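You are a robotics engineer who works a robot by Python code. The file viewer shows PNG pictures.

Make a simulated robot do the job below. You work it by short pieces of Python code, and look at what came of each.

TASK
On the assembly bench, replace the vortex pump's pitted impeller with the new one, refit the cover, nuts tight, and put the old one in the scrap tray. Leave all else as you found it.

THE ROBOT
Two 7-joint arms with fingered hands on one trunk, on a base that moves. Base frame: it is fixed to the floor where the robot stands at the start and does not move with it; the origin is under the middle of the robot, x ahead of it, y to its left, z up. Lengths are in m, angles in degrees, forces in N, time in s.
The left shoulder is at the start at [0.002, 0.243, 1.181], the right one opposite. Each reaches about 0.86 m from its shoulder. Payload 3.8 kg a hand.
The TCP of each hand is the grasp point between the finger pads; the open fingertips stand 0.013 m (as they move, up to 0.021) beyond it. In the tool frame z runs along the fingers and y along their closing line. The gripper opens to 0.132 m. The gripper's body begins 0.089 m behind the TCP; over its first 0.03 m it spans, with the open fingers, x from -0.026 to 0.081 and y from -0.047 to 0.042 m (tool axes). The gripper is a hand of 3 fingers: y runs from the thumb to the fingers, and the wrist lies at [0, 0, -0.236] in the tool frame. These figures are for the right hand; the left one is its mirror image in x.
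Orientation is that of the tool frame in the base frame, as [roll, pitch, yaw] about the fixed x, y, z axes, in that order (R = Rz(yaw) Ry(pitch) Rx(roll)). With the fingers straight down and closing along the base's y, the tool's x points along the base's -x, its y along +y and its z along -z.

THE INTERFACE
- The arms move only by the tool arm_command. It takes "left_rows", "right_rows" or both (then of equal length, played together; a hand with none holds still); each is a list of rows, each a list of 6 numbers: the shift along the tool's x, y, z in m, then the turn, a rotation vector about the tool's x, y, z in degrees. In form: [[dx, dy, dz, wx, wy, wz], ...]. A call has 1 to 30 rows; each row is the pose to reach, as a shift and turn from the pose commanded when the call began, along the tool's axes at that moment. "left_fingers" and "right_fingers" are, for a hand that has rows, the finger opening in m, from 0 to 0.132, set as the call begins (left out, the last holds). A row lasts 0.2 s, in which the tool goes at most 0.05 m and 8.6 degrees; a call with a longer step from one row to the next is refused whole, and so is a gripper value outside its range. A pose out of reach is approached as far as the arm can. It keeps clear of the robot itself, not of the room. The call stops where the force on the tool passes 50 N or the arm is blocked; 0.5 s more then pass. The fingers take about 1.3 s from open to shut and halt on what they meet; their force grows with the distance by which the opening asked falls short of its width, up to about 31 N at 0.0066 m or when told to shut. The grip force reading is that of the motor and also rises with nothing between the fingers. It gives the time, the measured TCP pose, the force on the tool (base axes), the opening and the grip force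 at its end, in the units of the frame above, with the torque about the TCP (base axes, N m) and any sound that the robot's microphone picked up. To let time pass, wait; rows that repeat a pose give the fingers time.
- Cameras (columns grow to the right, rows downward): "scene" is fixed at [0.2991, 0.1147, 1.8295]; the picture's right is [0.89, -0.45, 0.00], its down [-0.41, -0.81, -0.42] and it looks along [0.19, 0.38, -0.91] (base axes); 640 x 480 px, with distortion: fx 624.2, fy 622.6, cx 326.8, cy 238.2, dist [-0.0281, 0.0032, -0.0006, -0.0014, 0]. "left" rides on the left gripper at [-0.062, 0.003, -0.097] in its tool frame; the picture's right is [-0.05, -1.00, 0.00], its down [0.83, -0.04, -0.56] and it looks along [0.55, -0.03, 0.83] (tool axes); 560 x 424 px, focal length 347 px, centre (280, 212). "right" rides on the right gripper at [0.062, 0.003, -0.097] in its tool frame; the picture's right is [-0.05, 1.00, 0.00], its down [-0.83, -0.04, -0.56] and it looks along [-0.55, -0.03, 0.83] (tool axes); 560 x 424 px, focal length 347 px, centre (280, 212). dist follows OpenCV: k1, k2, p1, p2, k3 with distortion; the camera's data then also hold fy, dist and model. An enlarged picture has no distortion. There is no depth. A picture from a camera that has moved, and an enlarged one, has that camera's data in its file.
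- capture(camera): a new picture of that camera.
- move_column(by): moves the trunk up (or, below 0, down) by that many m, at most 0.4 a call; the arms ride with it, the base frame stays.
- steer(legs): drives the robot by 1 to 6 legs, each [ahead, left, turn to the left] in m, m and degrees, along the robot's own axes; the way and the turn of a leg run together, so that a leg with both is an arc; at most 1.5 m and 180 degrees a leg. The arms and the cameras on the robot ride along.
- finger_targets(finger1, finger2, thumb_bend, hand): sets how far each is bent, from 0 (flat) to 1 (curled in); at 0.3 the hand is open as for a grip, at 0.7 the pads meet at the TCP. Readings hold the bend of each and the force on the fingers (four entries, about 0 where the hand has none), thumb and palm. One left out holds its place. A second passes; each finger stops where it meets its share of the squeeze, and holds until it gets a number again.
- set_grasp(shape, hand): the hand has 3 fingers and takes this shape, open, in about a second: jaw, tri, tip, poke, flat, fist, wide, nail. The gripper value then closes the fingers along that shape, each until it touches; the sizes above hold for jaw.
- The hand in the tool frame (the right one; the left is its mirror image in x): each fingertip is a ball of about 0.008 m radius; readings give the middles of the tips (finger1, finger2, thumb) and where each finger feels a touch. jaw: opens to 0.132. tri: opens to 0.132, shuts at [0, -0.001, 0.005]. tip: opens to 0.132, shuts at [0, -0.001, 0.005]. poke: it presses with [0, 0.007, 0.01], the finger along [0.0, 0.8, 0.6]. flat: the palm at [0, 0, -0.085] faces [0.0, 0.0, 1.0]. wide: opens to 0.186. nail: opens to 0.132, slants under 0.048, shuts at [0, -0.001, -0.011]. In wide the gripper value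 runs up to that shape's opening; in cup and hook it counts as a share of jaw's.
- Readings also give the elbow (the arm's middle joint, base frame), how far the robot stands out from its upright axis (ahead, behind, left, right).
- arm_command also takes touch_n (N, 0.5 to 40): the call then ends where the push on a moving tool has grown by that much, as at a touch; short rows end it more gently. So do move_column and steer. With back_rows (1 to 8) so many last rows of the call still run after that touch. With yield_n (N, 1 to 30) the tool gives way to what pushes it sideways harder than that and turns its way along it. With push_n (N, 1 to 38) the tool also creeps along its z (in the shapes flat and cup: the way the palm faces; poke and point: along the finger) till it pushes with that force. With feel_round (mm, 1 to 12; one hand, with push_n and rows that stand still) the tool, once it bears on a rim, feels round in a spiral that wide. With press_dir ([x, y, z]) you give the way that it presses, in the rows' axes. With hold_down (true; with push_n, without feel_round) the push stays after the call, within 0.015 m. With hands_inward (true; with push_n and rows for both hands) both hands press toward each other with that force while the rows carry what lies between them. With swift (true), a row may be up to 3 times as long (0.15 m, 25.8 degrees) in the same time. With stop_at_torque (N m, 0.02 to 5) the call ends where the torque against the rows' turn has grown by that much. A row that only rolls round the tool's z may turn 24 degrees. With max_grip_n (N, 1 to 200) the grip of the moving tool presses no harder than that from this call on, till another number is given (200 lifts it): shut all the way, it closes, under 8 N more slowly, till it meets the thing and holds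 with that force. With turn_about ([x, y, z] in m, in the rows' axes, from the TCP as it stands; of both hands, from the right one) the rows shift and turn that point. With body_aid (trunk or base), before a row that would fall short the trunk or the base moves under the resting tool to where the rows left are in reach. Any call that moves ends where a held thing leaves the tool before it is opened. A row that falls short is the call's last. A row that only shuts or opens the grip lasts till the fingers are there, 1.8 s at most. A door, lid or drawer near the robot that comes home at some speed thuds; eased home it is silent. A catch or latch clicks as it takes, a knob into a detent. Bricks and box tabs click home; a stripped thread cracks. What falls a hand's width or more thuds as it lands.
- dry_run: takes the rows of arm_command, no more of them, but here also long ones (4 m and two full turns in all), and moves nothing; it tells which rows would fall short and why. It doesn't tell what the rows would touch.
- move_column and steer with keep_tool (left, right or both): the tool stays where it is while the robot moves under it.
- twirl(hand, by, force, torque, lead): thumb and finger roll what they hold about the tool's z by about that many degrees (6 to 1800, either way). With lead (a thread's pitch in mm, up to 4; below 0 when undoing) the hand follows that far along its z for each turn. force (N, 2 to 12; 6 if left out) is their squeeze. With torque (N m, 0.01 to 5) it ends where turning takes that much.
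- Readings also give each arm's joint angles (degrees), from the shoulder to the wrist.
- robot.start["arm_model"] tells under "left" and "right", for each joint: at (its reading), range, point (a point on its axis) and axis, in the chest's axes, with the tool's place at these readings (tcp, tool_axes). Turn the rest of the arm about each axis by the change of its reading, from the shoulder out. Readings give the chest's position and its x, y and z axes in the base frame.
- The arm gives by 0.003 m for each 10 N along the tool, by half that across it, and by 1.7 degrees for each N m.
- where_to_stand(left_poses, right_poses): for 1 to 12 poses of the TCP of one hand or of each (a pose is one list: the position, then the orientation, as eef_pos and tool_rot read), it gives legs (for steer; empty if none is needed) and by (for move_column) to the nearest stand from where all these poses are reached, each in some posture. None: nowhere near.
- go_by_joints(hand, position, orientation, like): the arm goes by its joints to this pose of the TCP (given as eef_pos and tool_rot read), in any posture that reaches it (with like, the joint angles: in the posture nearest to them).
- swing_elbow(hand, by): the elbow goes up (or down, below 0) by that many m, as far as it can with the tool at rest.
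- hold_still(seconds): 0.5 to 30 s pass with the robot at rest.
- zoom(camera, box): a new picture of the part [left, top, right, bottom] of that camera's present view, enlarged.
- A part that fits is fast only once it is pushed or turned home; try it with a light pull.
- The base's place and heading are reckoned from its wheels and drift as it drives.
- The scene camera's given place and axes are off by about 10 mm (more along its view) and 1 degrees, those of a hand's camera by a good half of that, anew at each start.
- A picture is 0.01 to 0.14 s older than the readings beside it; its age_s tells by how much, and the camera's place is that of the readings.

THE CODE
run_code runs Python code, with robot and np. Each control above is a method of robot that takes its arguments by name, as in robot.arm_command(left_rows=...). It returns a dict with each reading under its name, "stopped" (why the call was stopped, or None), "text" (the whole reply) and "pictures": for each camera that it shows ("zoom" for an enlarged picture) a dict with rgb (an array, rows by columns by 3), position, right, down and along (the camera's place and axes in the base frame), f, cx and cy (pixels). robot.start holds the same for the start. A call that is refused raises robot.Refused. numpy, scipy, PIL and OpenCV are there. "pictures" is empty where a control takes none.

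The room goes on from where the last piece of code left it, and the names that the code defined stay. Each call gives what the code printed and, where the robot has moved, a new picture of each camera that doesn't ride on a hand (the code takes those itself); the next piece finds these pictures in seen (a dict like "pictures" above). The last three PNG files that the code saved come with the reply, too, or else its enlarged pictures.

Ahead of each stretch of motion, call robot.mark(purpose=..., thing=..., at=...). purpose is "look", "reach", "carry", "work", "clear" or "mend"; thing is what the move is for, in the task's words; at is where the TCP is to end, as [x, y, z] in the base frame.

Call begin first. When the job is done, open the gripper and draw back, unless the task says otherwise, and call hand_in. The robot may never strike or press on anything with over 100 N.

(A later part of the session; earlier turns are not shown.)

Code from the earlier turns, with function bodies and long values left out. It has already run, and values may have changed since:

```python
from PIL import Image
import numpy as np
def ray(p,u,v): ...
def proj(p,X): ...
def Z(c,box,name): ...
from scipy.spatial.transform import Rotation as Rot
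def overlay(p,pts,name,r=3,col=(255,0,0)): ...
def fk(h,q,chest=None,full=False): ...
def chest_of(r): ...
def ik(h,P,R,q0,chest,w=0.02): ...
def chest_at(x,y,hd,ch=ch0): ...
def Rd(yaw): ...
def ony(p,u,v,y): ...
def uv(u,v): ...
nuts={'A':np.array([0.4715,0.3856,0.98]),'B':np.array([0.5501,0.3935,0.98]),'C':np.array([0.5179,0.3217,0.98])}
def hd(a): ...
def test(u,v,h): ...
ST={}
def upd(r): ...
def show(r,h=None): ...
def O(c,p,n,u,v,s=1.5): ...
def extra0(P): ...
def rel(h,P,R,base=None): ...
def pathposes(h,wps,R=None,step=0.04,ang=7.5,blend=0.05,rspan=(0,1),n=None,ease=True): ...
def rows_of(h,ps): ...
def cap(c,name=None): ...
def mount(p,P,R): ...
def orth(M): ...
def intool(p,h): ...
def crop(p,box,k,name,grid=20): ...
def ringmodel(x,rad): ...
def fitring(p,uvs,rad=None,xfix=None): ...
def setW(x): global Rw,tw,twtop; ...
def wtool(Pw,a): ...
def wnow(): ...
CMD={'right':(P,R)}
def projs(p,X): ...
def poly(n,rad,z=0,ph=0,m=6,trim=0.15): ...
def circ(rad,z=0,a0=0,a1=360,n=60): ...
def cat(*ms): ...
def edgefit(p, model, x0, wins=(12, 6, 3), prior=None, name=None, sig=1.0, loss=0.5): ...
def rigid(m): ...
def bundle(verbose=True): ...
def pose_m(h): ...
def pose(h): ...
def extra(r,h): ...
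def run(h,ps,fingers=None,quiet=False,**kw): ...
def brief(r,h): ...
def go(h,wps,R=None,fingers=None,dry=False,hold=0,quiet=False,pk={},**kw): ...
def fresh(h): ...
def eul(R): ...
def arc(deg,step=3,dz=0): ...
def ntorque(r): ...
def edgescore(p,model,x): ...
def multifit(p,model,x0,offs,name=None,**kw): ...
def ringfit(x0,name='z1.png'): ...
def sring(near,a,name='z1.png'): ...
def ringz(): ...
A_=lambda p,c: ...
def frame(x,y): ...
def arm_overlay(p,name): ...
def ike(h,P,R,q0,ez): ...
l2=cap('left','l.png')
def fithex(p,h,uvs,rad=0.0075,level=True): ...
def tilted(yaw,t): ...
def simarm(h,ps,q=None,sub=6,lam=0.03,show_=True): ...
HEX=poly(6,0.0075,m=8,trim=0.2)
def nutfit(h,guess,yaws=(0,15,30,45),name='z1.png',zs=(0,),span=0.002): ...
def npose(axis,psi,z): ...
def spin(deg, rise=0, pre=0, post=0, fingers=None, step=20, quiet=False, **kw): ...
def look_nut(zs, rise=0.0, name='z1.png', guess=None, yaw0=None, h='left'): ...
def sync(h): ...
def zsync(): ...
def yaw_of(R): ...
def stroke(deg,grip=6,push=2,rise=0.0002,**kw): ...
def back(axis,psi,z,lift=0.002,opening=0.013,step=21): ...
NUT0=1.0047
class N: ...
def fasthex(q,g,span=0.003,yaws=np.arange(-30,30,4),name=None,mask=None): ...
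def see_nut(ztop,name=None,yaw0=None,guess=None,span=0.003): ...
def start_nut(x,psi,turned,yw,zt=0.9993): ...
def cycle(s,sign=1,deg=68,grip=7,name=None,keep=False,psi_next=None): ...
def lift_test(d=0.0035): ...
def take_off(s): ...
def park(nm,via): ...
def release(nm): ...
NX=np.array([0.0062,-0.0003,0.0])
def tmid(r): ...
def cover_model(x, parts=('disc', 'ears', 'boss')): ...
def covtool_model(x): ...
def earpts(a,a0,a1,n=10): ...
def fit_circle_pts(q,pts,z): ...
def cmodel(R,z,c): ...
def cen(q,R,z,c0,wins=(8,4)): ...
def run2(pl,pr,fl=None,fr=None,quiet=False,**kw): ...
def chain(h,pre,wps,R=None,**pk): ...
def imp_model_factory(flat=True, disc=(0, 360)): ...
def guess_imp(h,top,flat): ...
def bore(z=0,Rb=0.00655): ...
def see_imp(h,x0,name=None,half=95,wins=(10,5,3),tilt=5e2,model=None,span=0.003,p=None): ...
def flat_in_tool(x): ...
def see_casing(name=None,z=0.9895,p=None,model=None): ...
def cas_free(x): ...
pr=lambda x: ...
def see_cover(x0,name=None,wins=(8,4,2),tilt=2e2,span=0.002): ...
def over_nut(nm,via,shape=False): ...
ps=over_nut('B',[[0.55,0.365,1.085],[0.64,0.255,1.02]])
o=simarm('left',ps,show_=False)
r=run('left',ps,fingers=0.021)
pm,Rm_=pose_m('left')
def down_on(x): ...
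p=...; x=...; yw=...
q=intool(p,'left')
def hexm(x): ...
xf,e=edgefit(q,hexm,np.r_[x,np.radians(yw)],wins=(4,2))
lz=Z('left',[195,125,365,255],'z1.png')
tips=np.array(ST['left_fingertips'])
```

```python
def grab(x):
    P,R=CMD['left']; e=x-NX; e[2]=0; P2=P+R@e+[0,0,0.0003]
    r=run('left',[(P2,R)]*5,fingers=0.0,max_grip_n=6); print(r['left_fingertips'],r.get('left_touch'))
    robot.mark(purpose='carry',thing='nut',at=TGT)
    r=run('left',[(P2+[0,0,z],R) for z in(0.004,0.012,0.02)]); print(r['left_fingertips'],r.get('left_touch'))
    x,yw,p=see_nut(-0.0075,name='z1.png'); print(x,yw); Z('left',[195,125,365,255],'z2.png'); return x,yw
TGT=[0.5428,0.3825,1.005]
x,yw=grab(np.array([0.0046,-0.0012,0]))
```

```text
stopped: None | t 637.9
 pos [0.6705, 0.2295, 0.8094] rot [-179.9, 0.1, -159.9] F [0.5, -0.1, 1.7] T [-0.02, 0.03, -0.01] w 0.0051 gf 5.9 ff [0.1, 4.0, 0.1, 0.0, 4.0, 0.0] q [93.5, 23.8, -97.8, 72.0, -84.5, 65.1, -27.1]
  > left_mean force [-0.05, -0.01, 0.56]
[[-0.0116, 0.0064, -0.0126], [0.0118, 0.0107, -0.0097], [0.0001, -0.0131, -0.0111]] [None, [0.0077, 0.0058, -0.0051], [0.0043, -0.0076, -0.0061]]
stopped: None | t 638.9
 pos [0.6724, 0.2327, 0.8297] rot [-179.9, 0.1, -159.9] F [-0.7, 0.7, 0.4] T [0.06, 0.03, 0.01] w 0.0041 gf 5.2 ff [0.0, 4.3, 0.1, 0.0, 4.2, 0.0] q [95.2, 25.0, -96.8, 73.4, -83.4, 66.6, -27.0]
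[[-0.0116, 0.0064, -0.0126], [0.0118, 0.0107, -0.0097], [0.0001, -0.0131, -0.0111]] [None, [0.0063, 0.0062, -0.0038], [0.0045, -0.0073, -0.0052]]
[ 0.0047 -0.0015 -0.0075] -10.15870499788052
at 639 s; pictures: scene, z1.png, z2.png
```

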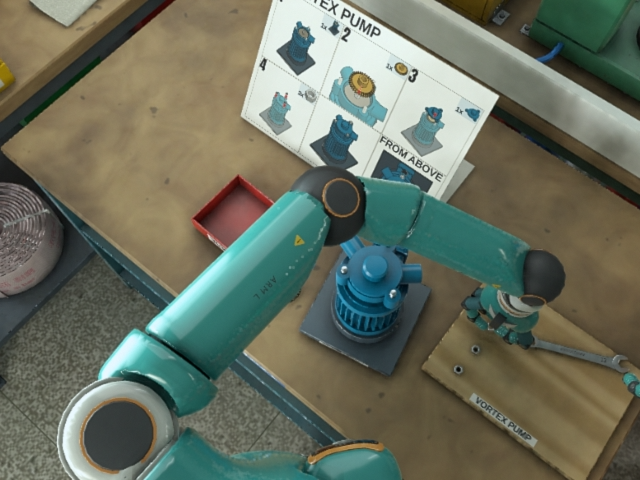

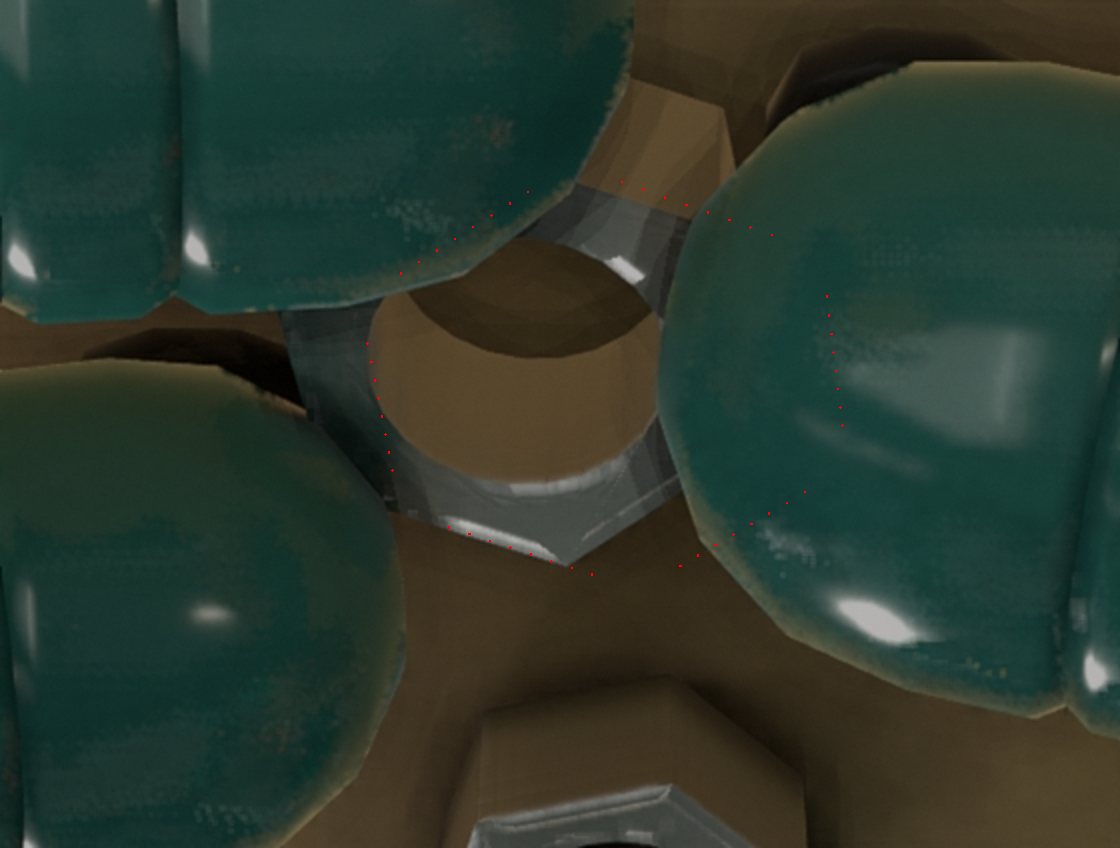

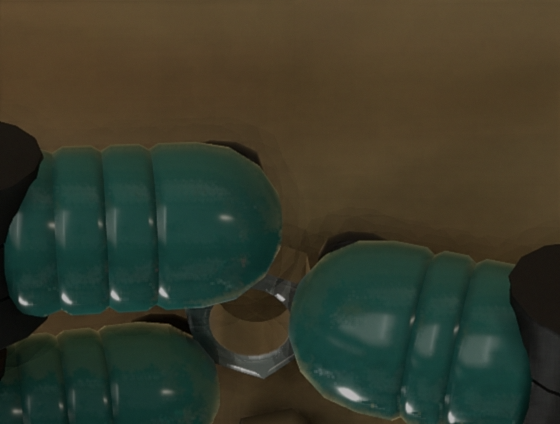

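```python
RB=0.00435; NH=0.0065
def held_nut(name=None,g=None,tilt=100,p=None,zt=-0.0078):
    g=np.r_[NX[:2],zt] if g is None else g
    if p is None:
        u,v=proj(intool(l2,'left'),np.r_[NX[:2],-0.0075]); p=robot.zoom(camera='left',box=[u-47,v-35.5,u+47,v+35.5])['pictures']['zoom']
    m=rigid(cat(circ(RB,0,-60,90,24),circ(RB,0,-175,-130,8),circ(RB,NH,-45,45,14)))
    offs=[np.r_[a,b,0,0,0,0] for a in(-0.002,-0.001,0,0.001,0.002) for b in(-0.002,-0.001,0,0.001,0.002)]
    x,e=multifit(intool(p,'left'),m,np.r_[g,0,0,0],offs,wins=(14,6),prior=lambda x:np.array([(x[2]-zt)*1e4,x[3]*tilt,x[4]*tilt,x[5]*1e3]),name=name)
    Rl=Rot.from_rotvec(x[3:]).as_matrix(); b=x[:3]+Rl@[0,0,NH]; print('held top',x[:3].round(4),'bottom',b.round(4),'tilt',np.degrees(x[3:5]).round(1),'e %.2f'%e); return x,b
xh,nb=held_nut('z1.png',tilt=20)
```

```text
held top [ 0.0045  0.0011 -0.0068] bottom [ 0.0046  0.0007 -0.0004] tilt [3.3 0.7] e 0.35
at 639 s; pictures: z1.png
```

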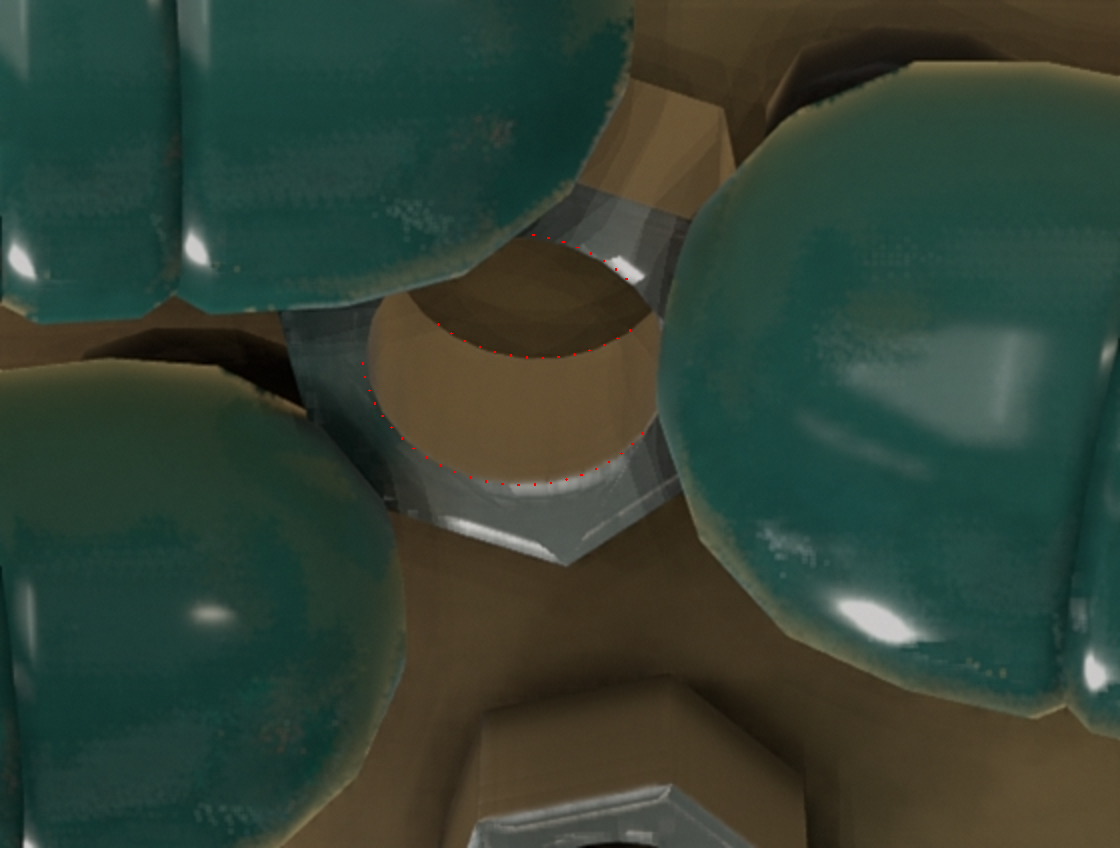

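```python
def to_stud(nm,psi,nb,via,z=1.026):
    Rn=Rd(psi); T=np.r_[nuts[nm][:2],z]-Rn@np.r_[nb[:2],0]
    ps=pathposes('left',via+[T+[0,0,0.03],T],Rn,step=0.035,blend=0.05,rspan=(0.1,0.85))
    print(len(ps),robot.dry_run(left_rows=rows_of('left',ps))['text'].split('\n')[0])
    r=run('left',ps); print(r.get('left_touch'),r['left_elbow']); return r
P,R=CMD['left']
r=to_stud('B',237,nb,[P+[-0.005,0.005,0.15],[0.615,0.31,1.055]])
xh,nb=held_nut(None,g=xh[:3],tilt=20,zt=-0.007)
lz=Z('left',[175,95,385,255],'z1.png'); cap('left','l1.png')
def side(nm,name,z=1.005,half=22):
    rr=cap('right'); u,v=proj(A_(rr,'r'),np.r_[nuts[nm][:2],z]); p=robot.zoom(camera='right',box=[u-half*1.32,v-half,u+half*1.32,v+half])['pictures']['zoom']
    Image.fromarray(p['rgb'][::-1,::-1]).save(name); return p
ps_=side('B','z2.png',z=1.012,half=35)
```

```text
13 every row is in reach
stopped: None | t 641.9
 pos [0.5435, 0.3872, 1.0269] rot [179.9, 0.0, -123.0] F [0.2, 0.5, -0.8] T [-0.02, 0.01, 0.0] w 0.0042 gf 6.1 ff [0.1, 4.9, 0.0, 0.0, 4.9, 0.1] q [109.2, 67.9, -92.8, 107.7, -72.3, 79.1, 2.4]
[None, [0.0066, 0.0068, -0.0049], [0.0035, -0.0068, -0.006]] [0.289, 0.535, 1.3119]
held top [ 0.004   0.0007 -0.007 ] bottom [ 0.0044  0.0006 -0.0005] tilt [0.6 3.5] e 0.16
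at 642 s; pictures: scene, z1.png, l1.png, z2.png
```

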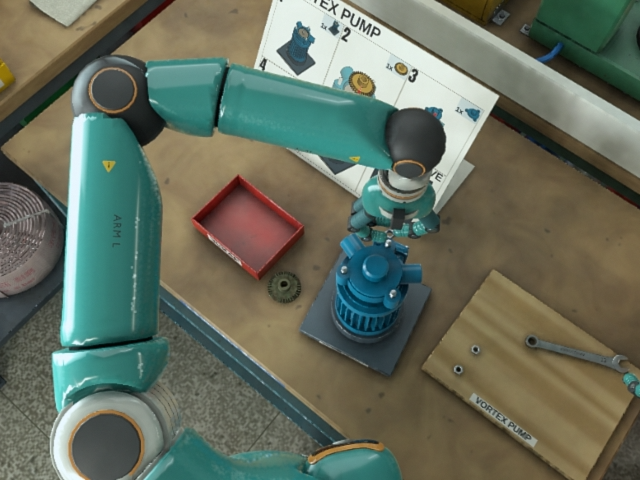

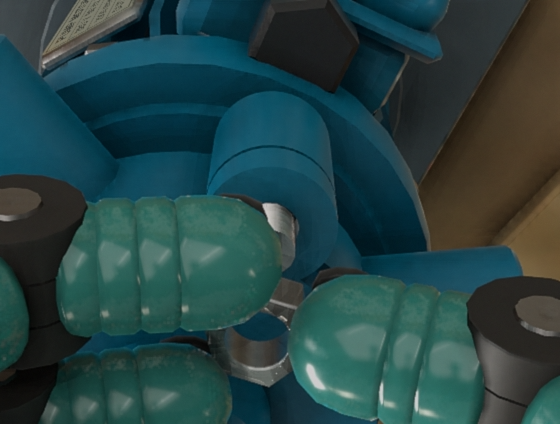

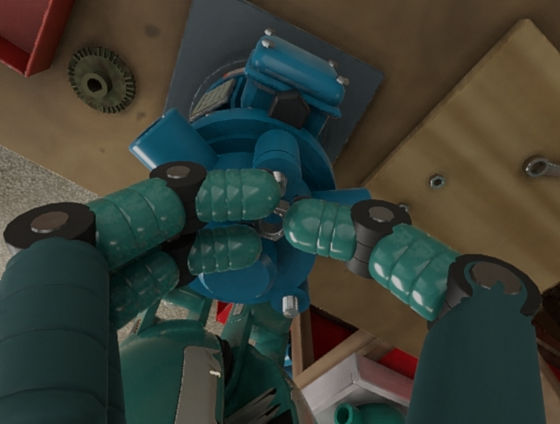

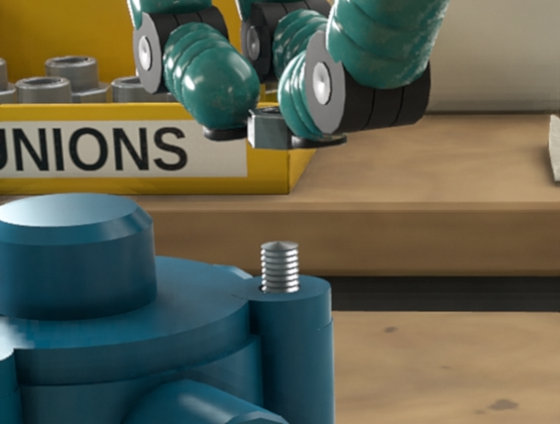

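```python
def see_ear(nm,name=None,zear=0.9985,arcs=((125,265),)):
    Pm,Rt=fresh('left'); g=Rt.T@(np.r_[nuts[nm][:2],zear]-Pm); u,v=proj(intool(l2,'left'),g+[-0.002,0,0.002])
    p=robot.zoom(camera='left',box=[u-79.2,v-60,u+79.2,v+60])['pictures']['zoom']
    m=rigid(cat(*[circ(0.011,0,a,b,30) for a,b in arcs],*[circ(0.011,0.008,max(a,130),min(b,230),16) for a,b in arcs]))
    offs=[np.r_[a,b,0,0,0,0] for a in(-0.002,-0.001,0,0.001,0.002) for b in(-0.0015,0,0.0015)]
    x,e=multifit(intool(p,'left'),m,np.r_[g,0,0,0],offs,wins=(8,4),prior=lambda x:np.r_[(x[2]-g[2])*1e4,x[3:]*1e4],name=name)
    print('ear tool',x[:3].round(4),'guess',g.round(4),'e %.2f'%e,'base',(Pm+Rt@x[:3]).round(4)); return x[:3]
xe=see_ear('B','z1.png')
q=A_(ps_,'r'); H,W=q['rgb'].shape[:2]
def sidept(q,u,v,nm):
    # pixel in the flipped picture -> point in the upright plane through the stud, square to the view
    o,d=ray(q,W-1-u,H-1-v); c=np.r_[nuts[nm][:2],1.0]; n=(c-o)*[1,1,0]; n/=np.linalg.norm(n); X=o+d*((c-o)@n)/(d@n); lat=np.array([n[1],-n[0],0]); return (X-c)@lat,X[2],np.degrees(np.arctan2(lat[1],lat[0]))
print('stud top',sidept(q,280,246,'B'),'nut left edge bottom',sidept(q,248,147,'B'),'ear top',sidept(q,281,289,'B'))
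```

```text
ear tool [ 0.0073 -0.0005  0.0285] guess [ 0.005  -0.0011  0.0285] e 0.25 base [0.5411 0.381  0.9985]
stud top (np.float64(-3.6055702146205033e-06), np.float64(1.0050640645865208), np.float64(32.71331916492192)) nut left edge bottom (np.float64(-0.005874519772227834), np.float64(1.0248512989885321), np.float64(32.71331916492192)) ear top (np.float64(-0.00010913046856731916), np.float64(0.996249772023732), np.float64(32.71331916492192))
at 642 s; pictures: z1.png
```

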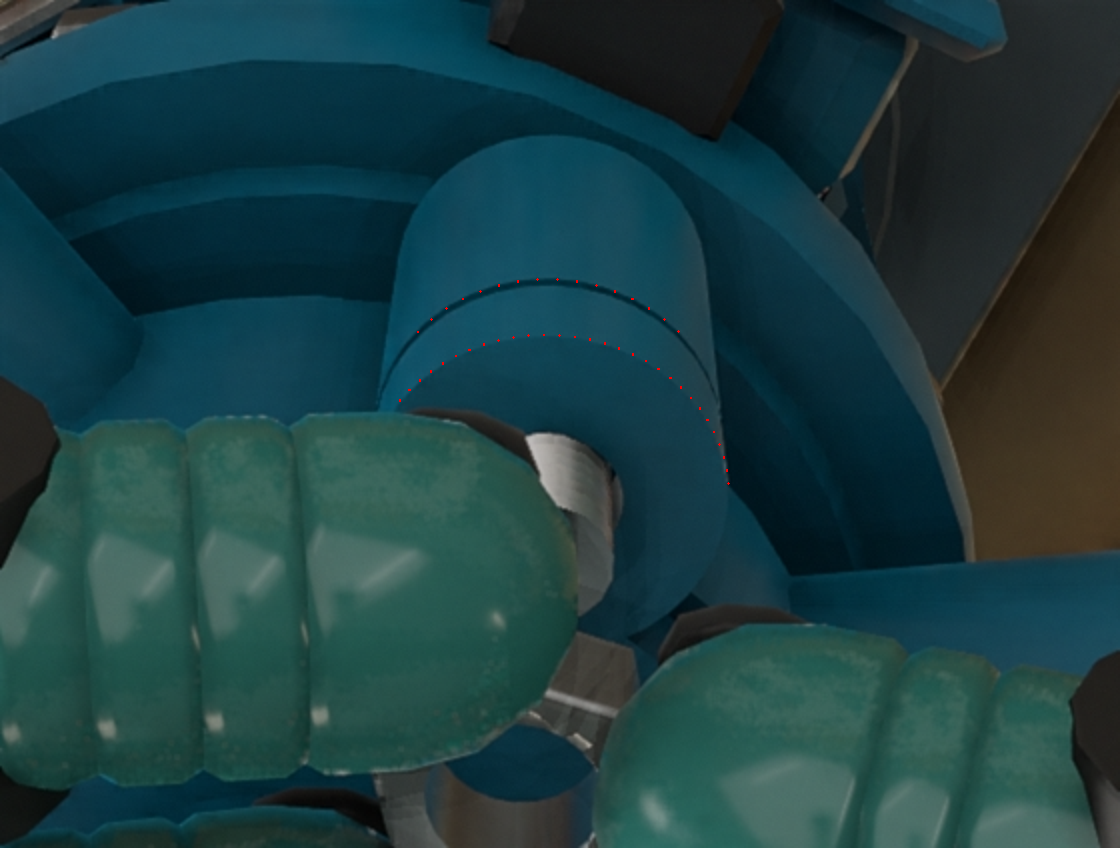

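```python
P,R=CMD['left']; d=R@np.array([0.0023,-0.0011,0])
r=go('left',[P+d+[0,0,-0.008],P+d+[0,0,-0.0165]],R,pk=dict(step=0.006,blend=0.004)); print(r.get('left_touch'))
xh,nb=held_nut(None,g=xh[:3],tilt=20,zt=-0.007); xe=see_ear('B','z1.png',arcs=((150,240),)); print('off',xe-nb)
ps_=side('B','z2.png',z=1.005,half=20)
```

```text
stopped: None | t 643.1
 pos [0.5459, 0.3856, 1.0104] rot [179.9, 0.0, -123.0] F [-0.4, 0.3, -0.1] T [-0.02, 0.02, -0.05] w 0.0042 gf 5.9 ff [0.1, 4.9, 0.1, 0.1, 5.0, 0.1] q [107.6, 67.1, -93.3, 108.3, -74.0, 77.4, 3.4]
[None, [0.0067, 0.0063, -0.004], [0.0036, -0.0066, -0.0051]]
held top [ 0.004   0.0007 -0.007 ] bottom [ 0.0044  0.0006 -0.0005] tilt [0.6 3.7] e 0.13
ear tool [0.0056 0.0015 0.0117] guess [0.0039 0.001  0.0117] e 0.06 base [0.5414 0.3813 0.9985]
off [0.0012 0.0009 0.0122]
at 643 s; pictures: scene, z1.png, z2.png
```

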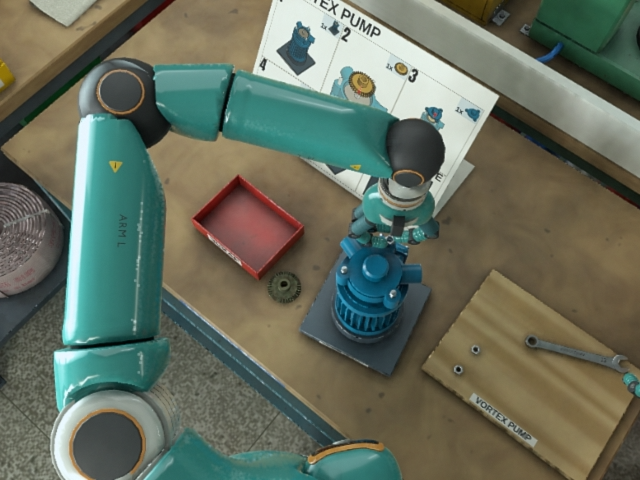

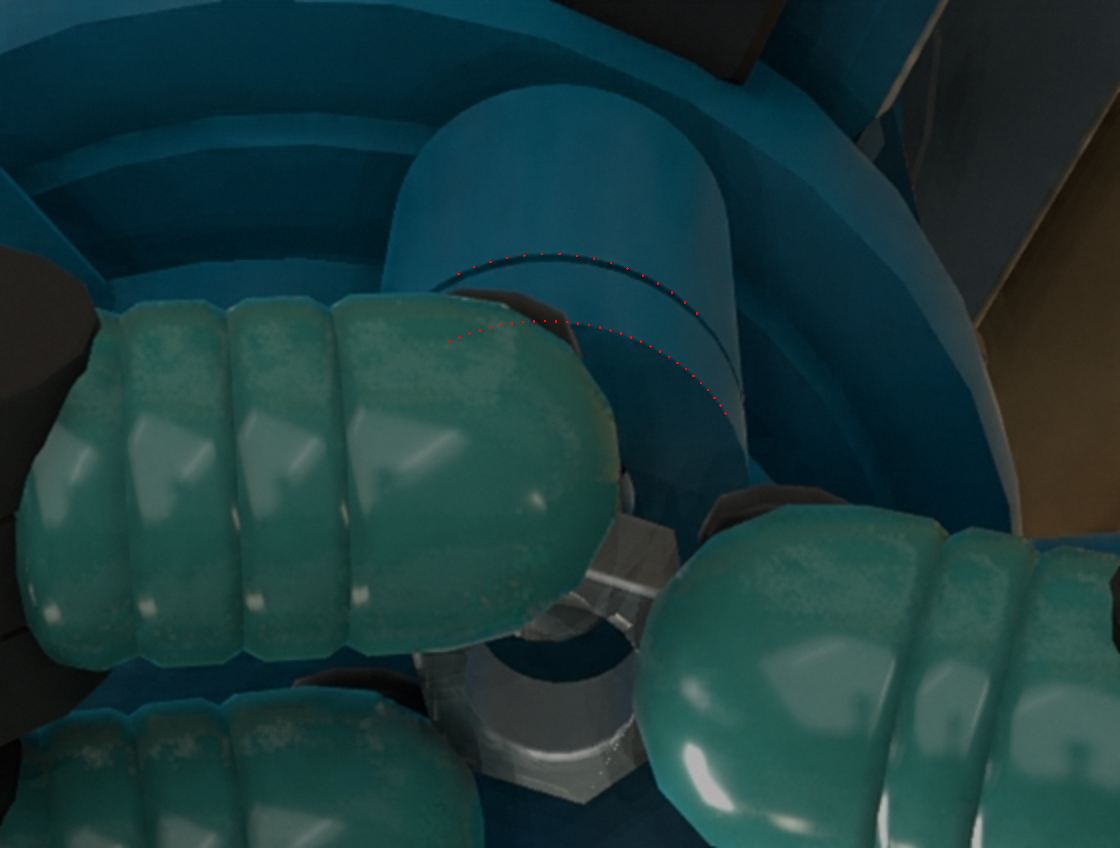

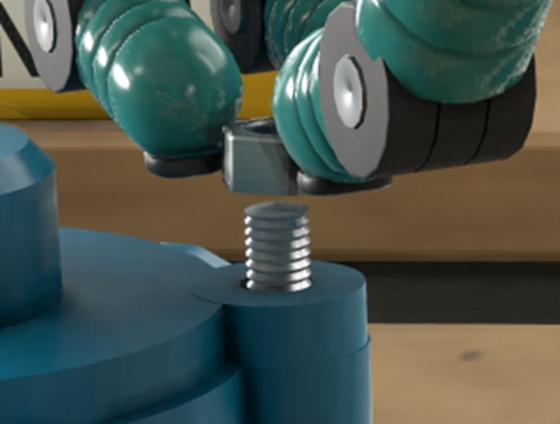

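```python
P,R=CMD['left']; d=R@np.array([0.0002,0.0006,0])
robot.mark(purpose='work',thing='nut',at=list(map(float,P+d+[0,0,-0.007])))
r=run('left',[(P+d+[0,0,-z],R) for z in(0.0005,0.002,0.0035,0.005,0.0065,0.008,0.009)],touch_n=2.6); print(r.get('left_touch'))
xh,nb=held_nut('z1.png',g=xh[:3],tilt=20,zt=-0.007)
ps_=side('B','z2.png',z=1.005,half=20)
```

```text
stopped: stopped in row 6 (left hand): the force on the tool changed by as much as was asked; the commanded pose now lies on the row's line, as far along as the tool got | t 644.9
 pos [0.5439, 0.3844, 1.004] rot [179.9, 0.0, -123.0] F [-0.5, 0.9, -0.5] T [0.01, -0.04, -0.02] w 0.0041 gf 5.8 ff [0.1, 4.9, 0.1, 0.1, 3.9, 0.0] q [107.0, 66.9, -93.5, 108.5, -74.6, 76.8, 3.6]
[None, [0.0071, 0.0063, -0.0045], [0.0043, -0.0056, -0.0056]]
held top [ 0.0039  0.0011 -0.007 ] bottom [ 0.0036  0.001  -0.0005] tilt [ 0.8 -2.3] e 0.11
at 645 s; pictures: scene, z1.png, z2.png
```

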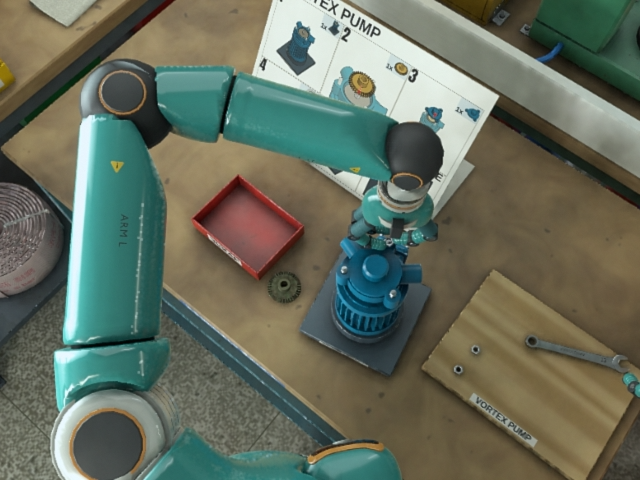

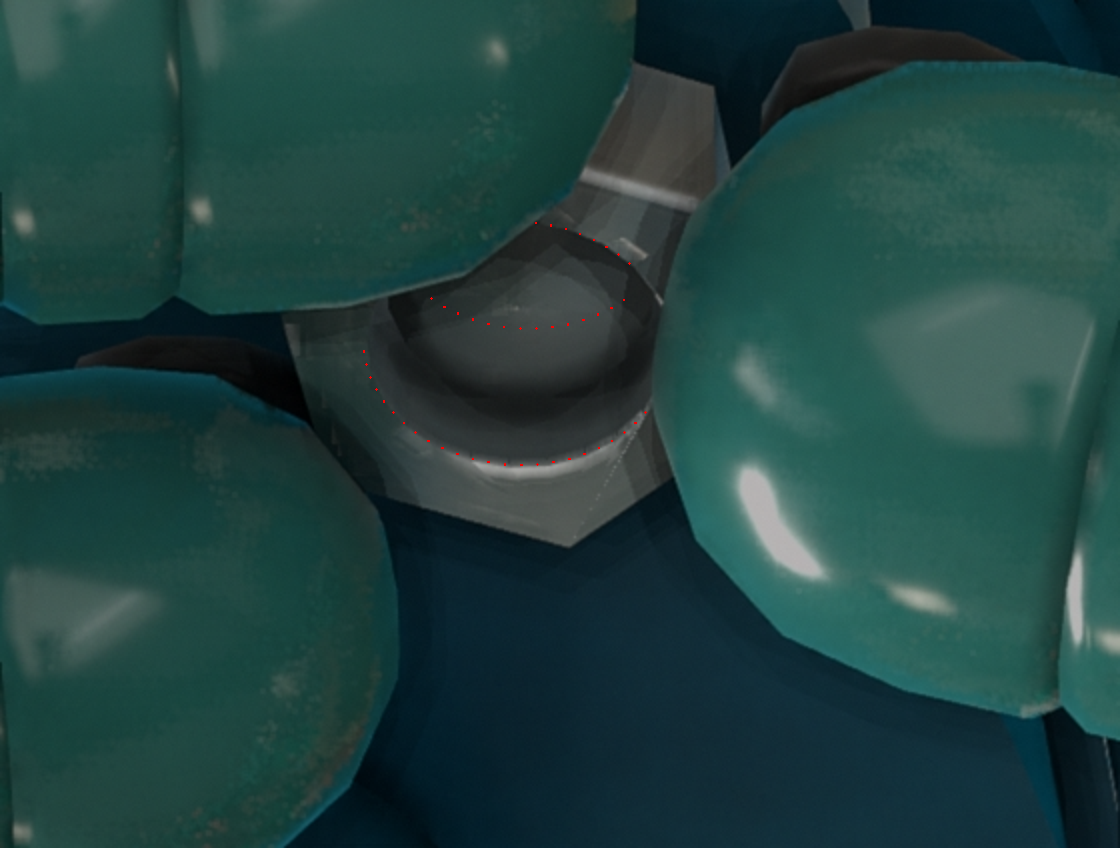

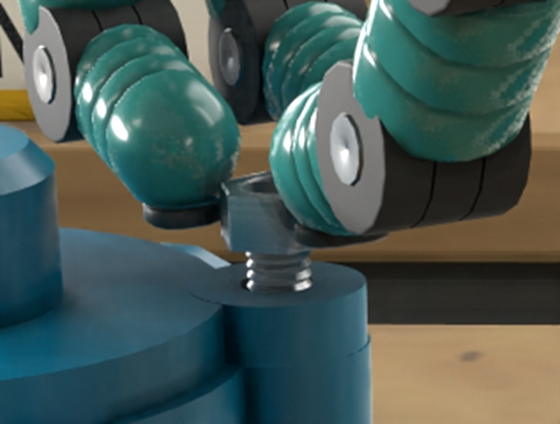

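```python
NXB=np.array([0.0062,-0.0003,0]); NXA=np.array([-0.0062,-0.0003,0])
def first_stroke(xh,deg=68):
    global NX
    keep=NX.copy(); NX=np.r_[xh[:2],0]; sync('left'); P,R=CMD['left']; ax=P+R@NX
    z0=pose_m('left')[0][2]
    r=spin(-deg,rise=0,step=17,push_n=2.5); NX=keep; print('dz',r['left_eef_pos'][2]-z0); sync('left'); return ax
ax=first_stroke(xh)
ps_=side('B','z2.png',z=1.005,half=20); Z('left',[195,125,365,255],'z1.png')
```

```text
stopped: None | t 646.2
 pos [0.5448, 0.3802, 1.003] rot [179.7, 0.2, 169.1] F [-2.4, 2.1, 1.7] T [-0.02, 0.02, -0.01] w 0.0044 gf 6.0 ff [0.0, 6.3, 0.0, 0.0, 4.7, 0.0] q [101.7, 66.4, -86.3, 108.7, -77.4, 80.5, -62.5]
[[-0.0116, 0.0064, -0.0126], [0.0126, 0.0111, -0.0118], [0.0004, -0.0128, -0.0118]] [None, [0.0072, 0.0059, -0.0044], [0.004, -0.0075, -0.0046]]
dz -0.001000000000000112
at 646 s; pictures: scene, z2.png, z1.png
```

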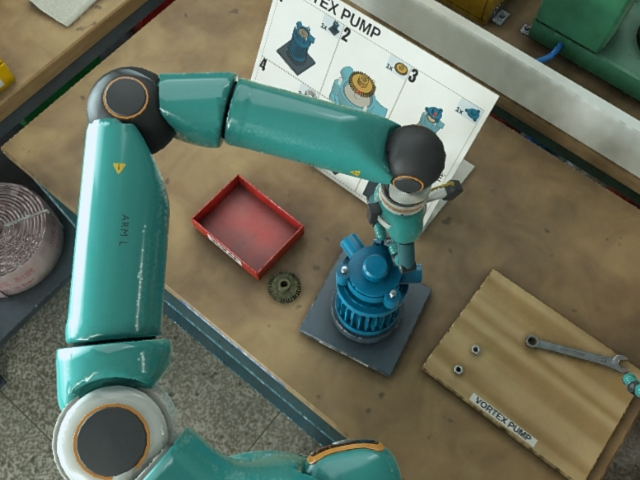

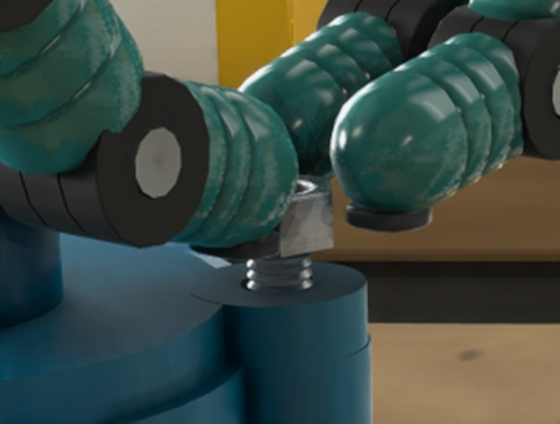

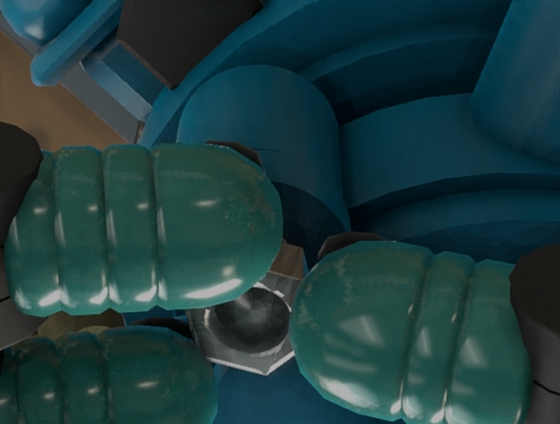

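```python
def after_first(ax,psi,rise=0.005):
    s=N(); s.axis=ax.copy(); s.psi=psi; s.rise=rise; s.turned=0; s.ff=-0.0003; s.zt=0.9990; s.z=s.zt+s.rise
    r=back(s.axis,s.psi,s.z,lift=0.0005,opening=0.018,step=23)
    zm=r['left_eef_pos'][2]; x,yw,p=see_nut(zm-NUT0-s.rise,name='z1.png'); s.last=p; print(r['left_eef_pos'],r['left_wrist_force'],x,yw)
    e=x-NX; e[2]=0; s.axis=s.axis+CMD['left'][1]@(e*0.7); s.z+=0.5*(s.zt+s.rise-zm); s.yw=yw
    return s
sB=after_first(ax,237)
ps_=side('B','z2.png',z=1.005,half=20)
```

```text
[0.5451, 0.3861, 1.0042] [0.0, -0.6, -0.2] [ 0.0065  0.0004 -0.0048] -6.83450076673493
at 648 s; pictures: scene, z1.png, z2.png
```

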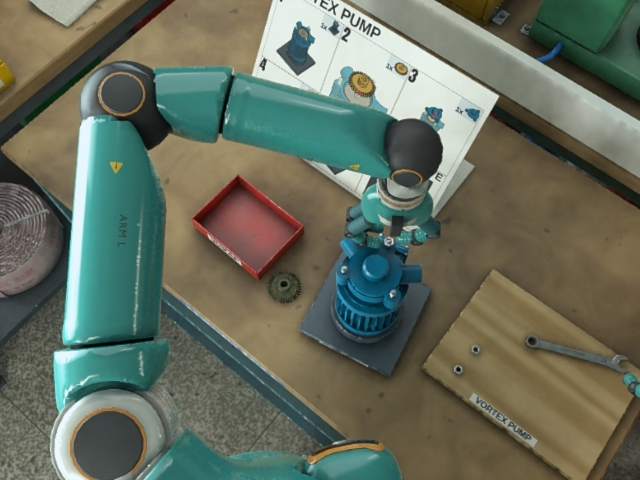

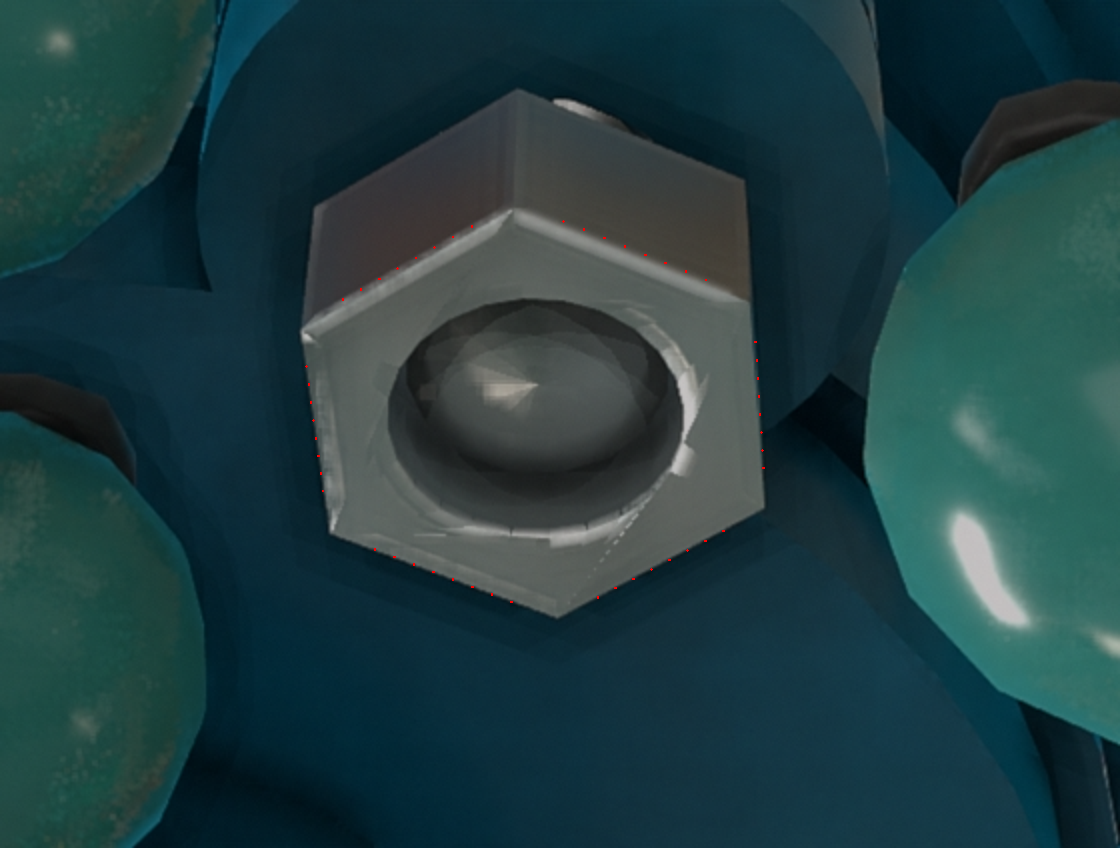

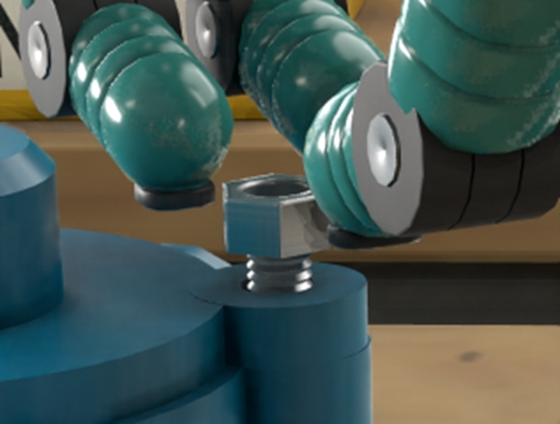

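```python
sB.ff=0.0004; Image.open('z2.png').save('z3.png')
for i in range(4):
    if not cycle(sB,sign=-1,name='z1.png'): break
ps_=side('B','z2.png',z=1.005,half=20); Image.open('z3.png').save('z3.png')
```

```text
t650 z1.0029 F[-0.8, 1.7, 3.1] T0.00 ff0.0/4.7 mid(6.2,0.2) zt -3.9/-3.9 | back z1.0024 F-0.2 nut(6.7,-0.6) yaw -2 turned -65
t655 z1.0032 F[-2.0, 1.9, -0.1] T-0.03 ff0.1/4.3 mid(6.2,-0.1) zt -4.5/-4.0 | back z1.0034 F0.0 nut(5.9,0.4) yaw -7 turned -120
t660 z1.0051 F[-3.0, 2.9, 3.6] T0.01 ff0.1/3.9 mid(5.5,0.3) zt -2.8/-3.7 | back z1.0027 F-0.5 nut(5.4,-0.7) yaw -2 turned -185
t665 z1.0034 F[-2.6, 0.2, 3.5] T-0.01 ff0.0/6.0 mid(6.1,-0.5) zt -2.6/-4.1 | back z1.0022 F-0.3 nut(6.9,0.0) yaw 0 turned -247
at 668 s; pictures: scene, z1.png, z2.png, z3.png
```

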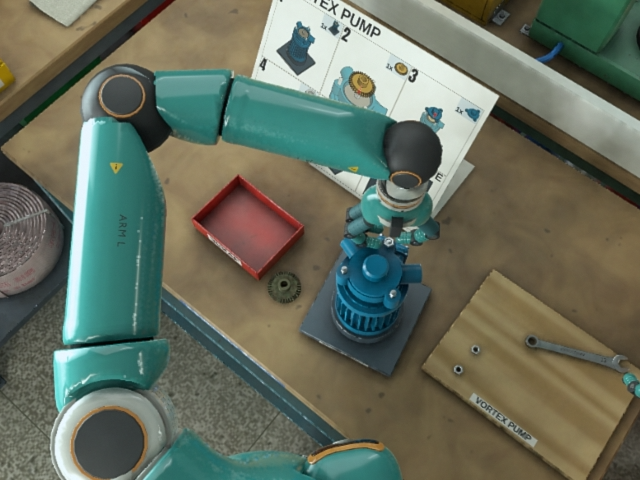

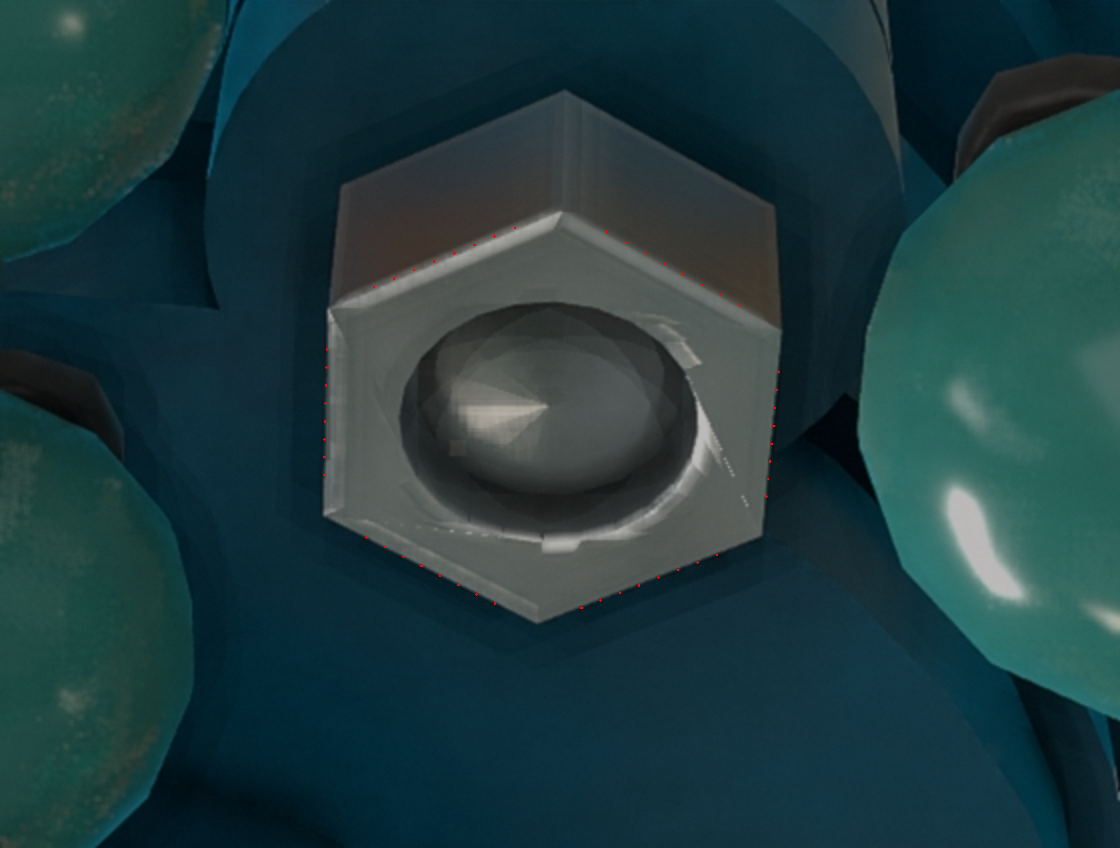

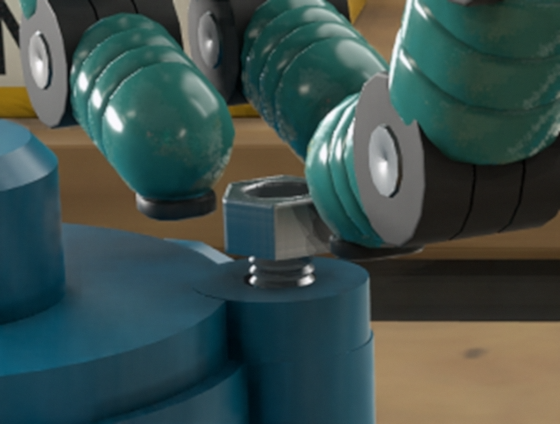

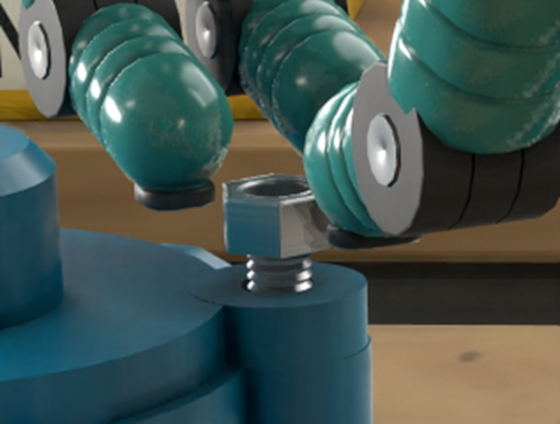

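```python
sB.ff=0.0
for i in range(14):
    if not cycle(sB,sign=-1,name='z1.png'): break
ps_=side('B','z2.png',z=1.005,half=20); print(sB.rise)
```

```text
t670 z1.0034 F[-1.7, 2.3, 3.2] T0.02 ff0.1/5.3 mid(6.2,-0.5) zt -2.7/-3.4 | back z1.0043 F-0.3 nut(6.4,-0.3) yaw 0 turned -307
t675 z1.0039 F[-1.4, 4.4, -0.1] T-0.01 ff0.0/3.4 mid(5.9,0.6) zt -3.1/-4.3 | back z1.0011 F-0.9 nut(6.0,0.2) yaw -1 turned -366
t680 z1.0021 F[-1.8, 3.4, 0.6] T-0.06 ff0.1/3.3 mid(5.8,0.9) zt -3.2/-4.5 | back z1.0024 F-0.4 nut(6.9,-0.4) yaw 2 turned -429
t685 z1.0034 F[-0.4, 1.5, 3.0] T0.02 ff0.0/5.7 mid(6.0,-0.3) zt -3.1/-3.9 | back z1.0021 F-0.3 nut(6.5,-1.1) yaw 2 turned -489
t690 z1.0029 F[-1.8, 4.1, 3.4] T-0.01 ff0.0/4.7 mid(6.0,-0.4) zt -3.1/-3.2 | back z1.0040 F0.1 nut(5.8,-0.3) yaw -2 turned -545
t695 z1.0040 F[-1.3, 5.2, 2.3] T0.02 ff0.0/3.9 mid(6.3,0.0) zt -3.6/-4.2 | back z1.0028 F0.1 nut(5.4,-0.4) yaw 1 turned -608
t700 z1.0018 F[-2.8, 1.9, -0.7] T-0.02 ff0.0/5.0 mid(6.0,0.6) zt -2.9/-4.6 | back z1.0033 F0.2 nut(5.4,-0.0) yaw -9 turned -657
t704 z1.0031 F[-2.1, 2.6, 1.3] T0.01 ff0.0/4.4 mid(5.8,-0.4) zt -3.1/-4.6 | back z1.0019 F-0.2 nut(7.0,-0.6) yaw -3 turned -724
t709 z1.0019 F[0.8, 2.1, 2.8] T-0.04 ff0.0/5.4 mid(5.6,-0.7) zt -3.0/-2.9 | back z1.0000 F0.0 nut(6.9,-0.4) yaw 2 turned -789
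t714 z1.0012 F[-1.6, 2.0, 0.9] T-0.01 ff0.0/3.9 mid(5.9,-0.4) zt -3.2/-5.1 | back z1.0010 F0.4 nut(5.5,0.1) yaw 2 turned -849
t718 z1.0003 F[-0.9, 3.3, 1.2] T0.00 ff0.0/3.8 mid(6.1,0.9) zt -2.5/-5.7 | back z1.0015 F0.1 nut(6.5,-0.2) yaw -0 turned -907
t724 z1.0010 F[-1.4, 2.6, 1.9] T0.01 ff0.1/4.1 mid(5.9,-0.2) zt -3.0/-4.0 | back z1.0002 F0.5 nut(7.1,-0.2) yaw 1 turned -968
t728 z1.0010 F[-1.3, 1.3, 2.4] T-0.02 ff0.0/4.7 mid(6.0,-0.4) zt -3.2/-4.5 | back z1.0012 F-0.7 nut(5.7,-1.1) yaw -5 turned -1022
t733 z1.0007 F[-0.1, 2.7, 2.9] T0.05 ff0.0/4.0 mid(5.7,-0.9) zt -2.8/-3.1 | back z0.9995 F-0.5 nut(6.1,-1.0) yaw -3 turned -1084
0.0012500000000000015
at 735 s; pictures: scene, z1.png, z2.png
```

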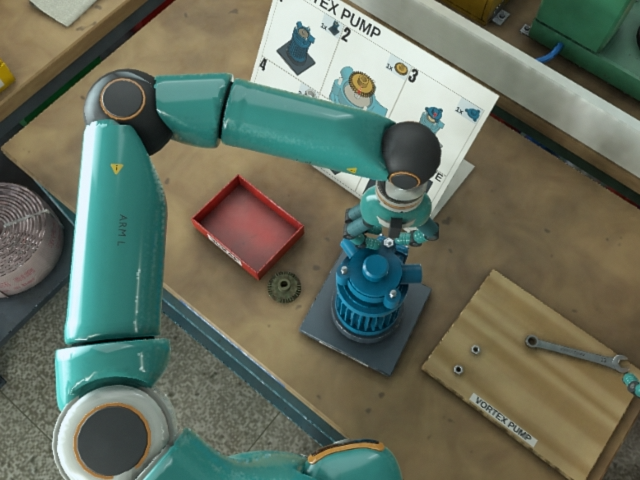

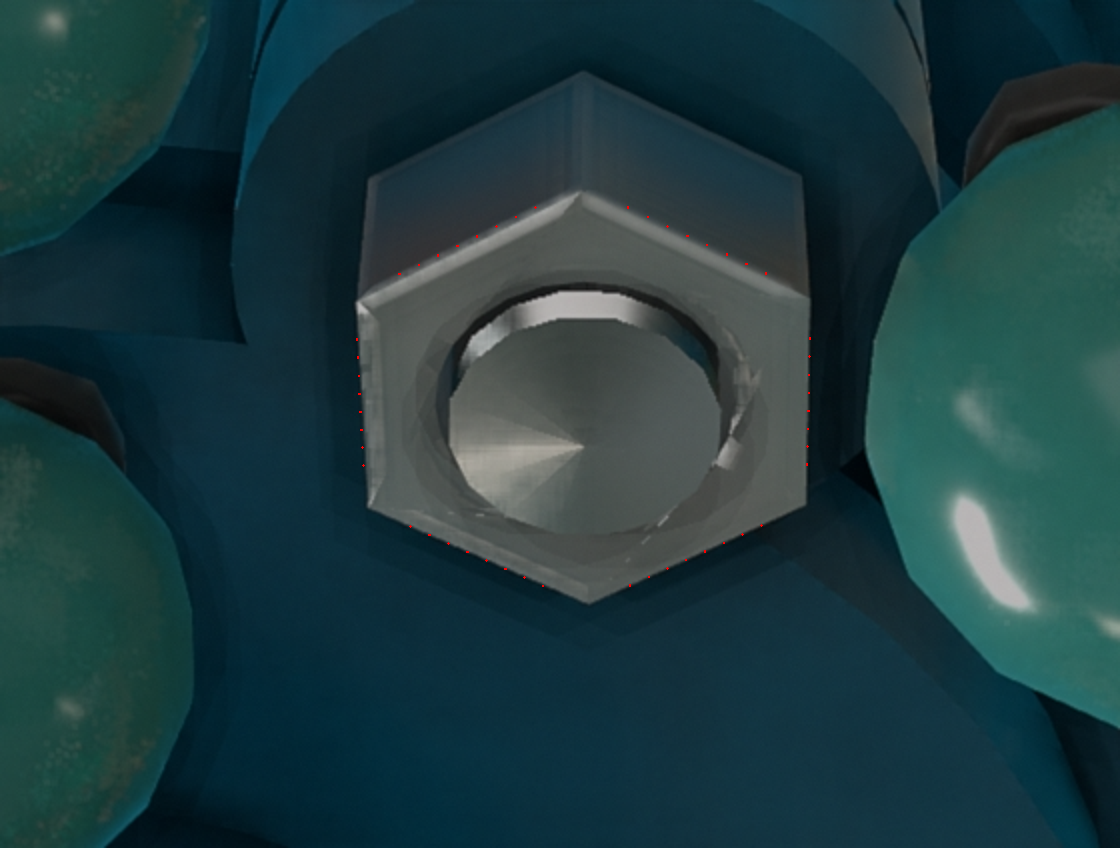

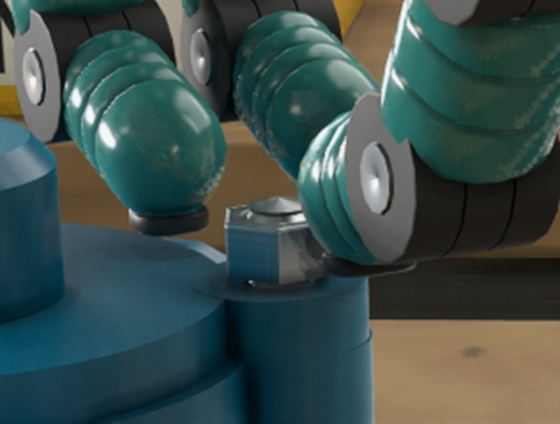

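```python
for i in range(4):
    if not cycle(sB,sign=-1,name='z1.png'): break
ps_=side('B','z2.png',z=1.002,half=14); print(sB.rise)
```

```text
t738 z0.9995 F[-0.8, 2.6, 0.2] T0.01 ff0.0/4.1 mid(6.3,-0.1) zt -2.5/-4.2 | back z0.9993 F0.4 nut(6.1,-0.7) yaw -6 turned -1141
t742 z1.0007 F[-5.1, 2.6, 3.3] T-0.01 ff0.0/4.6 mid(6.0,-0.7) zt -3.0/-4.1 | back z0.9988 F0.2 nut(6.5,-0.2) yaw -3 turned -1203
t747 z0.9982 F[-3.8, 2.4, 1.0] T0.01 ff0.0/4.0 mid(6.2,0.4) zt -3.9/-4.5 | back z1.0001 F-0.1 nut(6.2,1.0) yaw -9 turned -1258
t752 z1.0001 F[-2.7, -0.2, 0.8] T0.03 ff0.0/6.1 mid(5.8,0.6) zt -3.6/-2.7 | back z1.0003 F-0.4 nut(6.9,-0.5) yaw -2 turned -1324
0.00041666666666666805
at 755 s; pictures: scene, z1.png, z2.png
```

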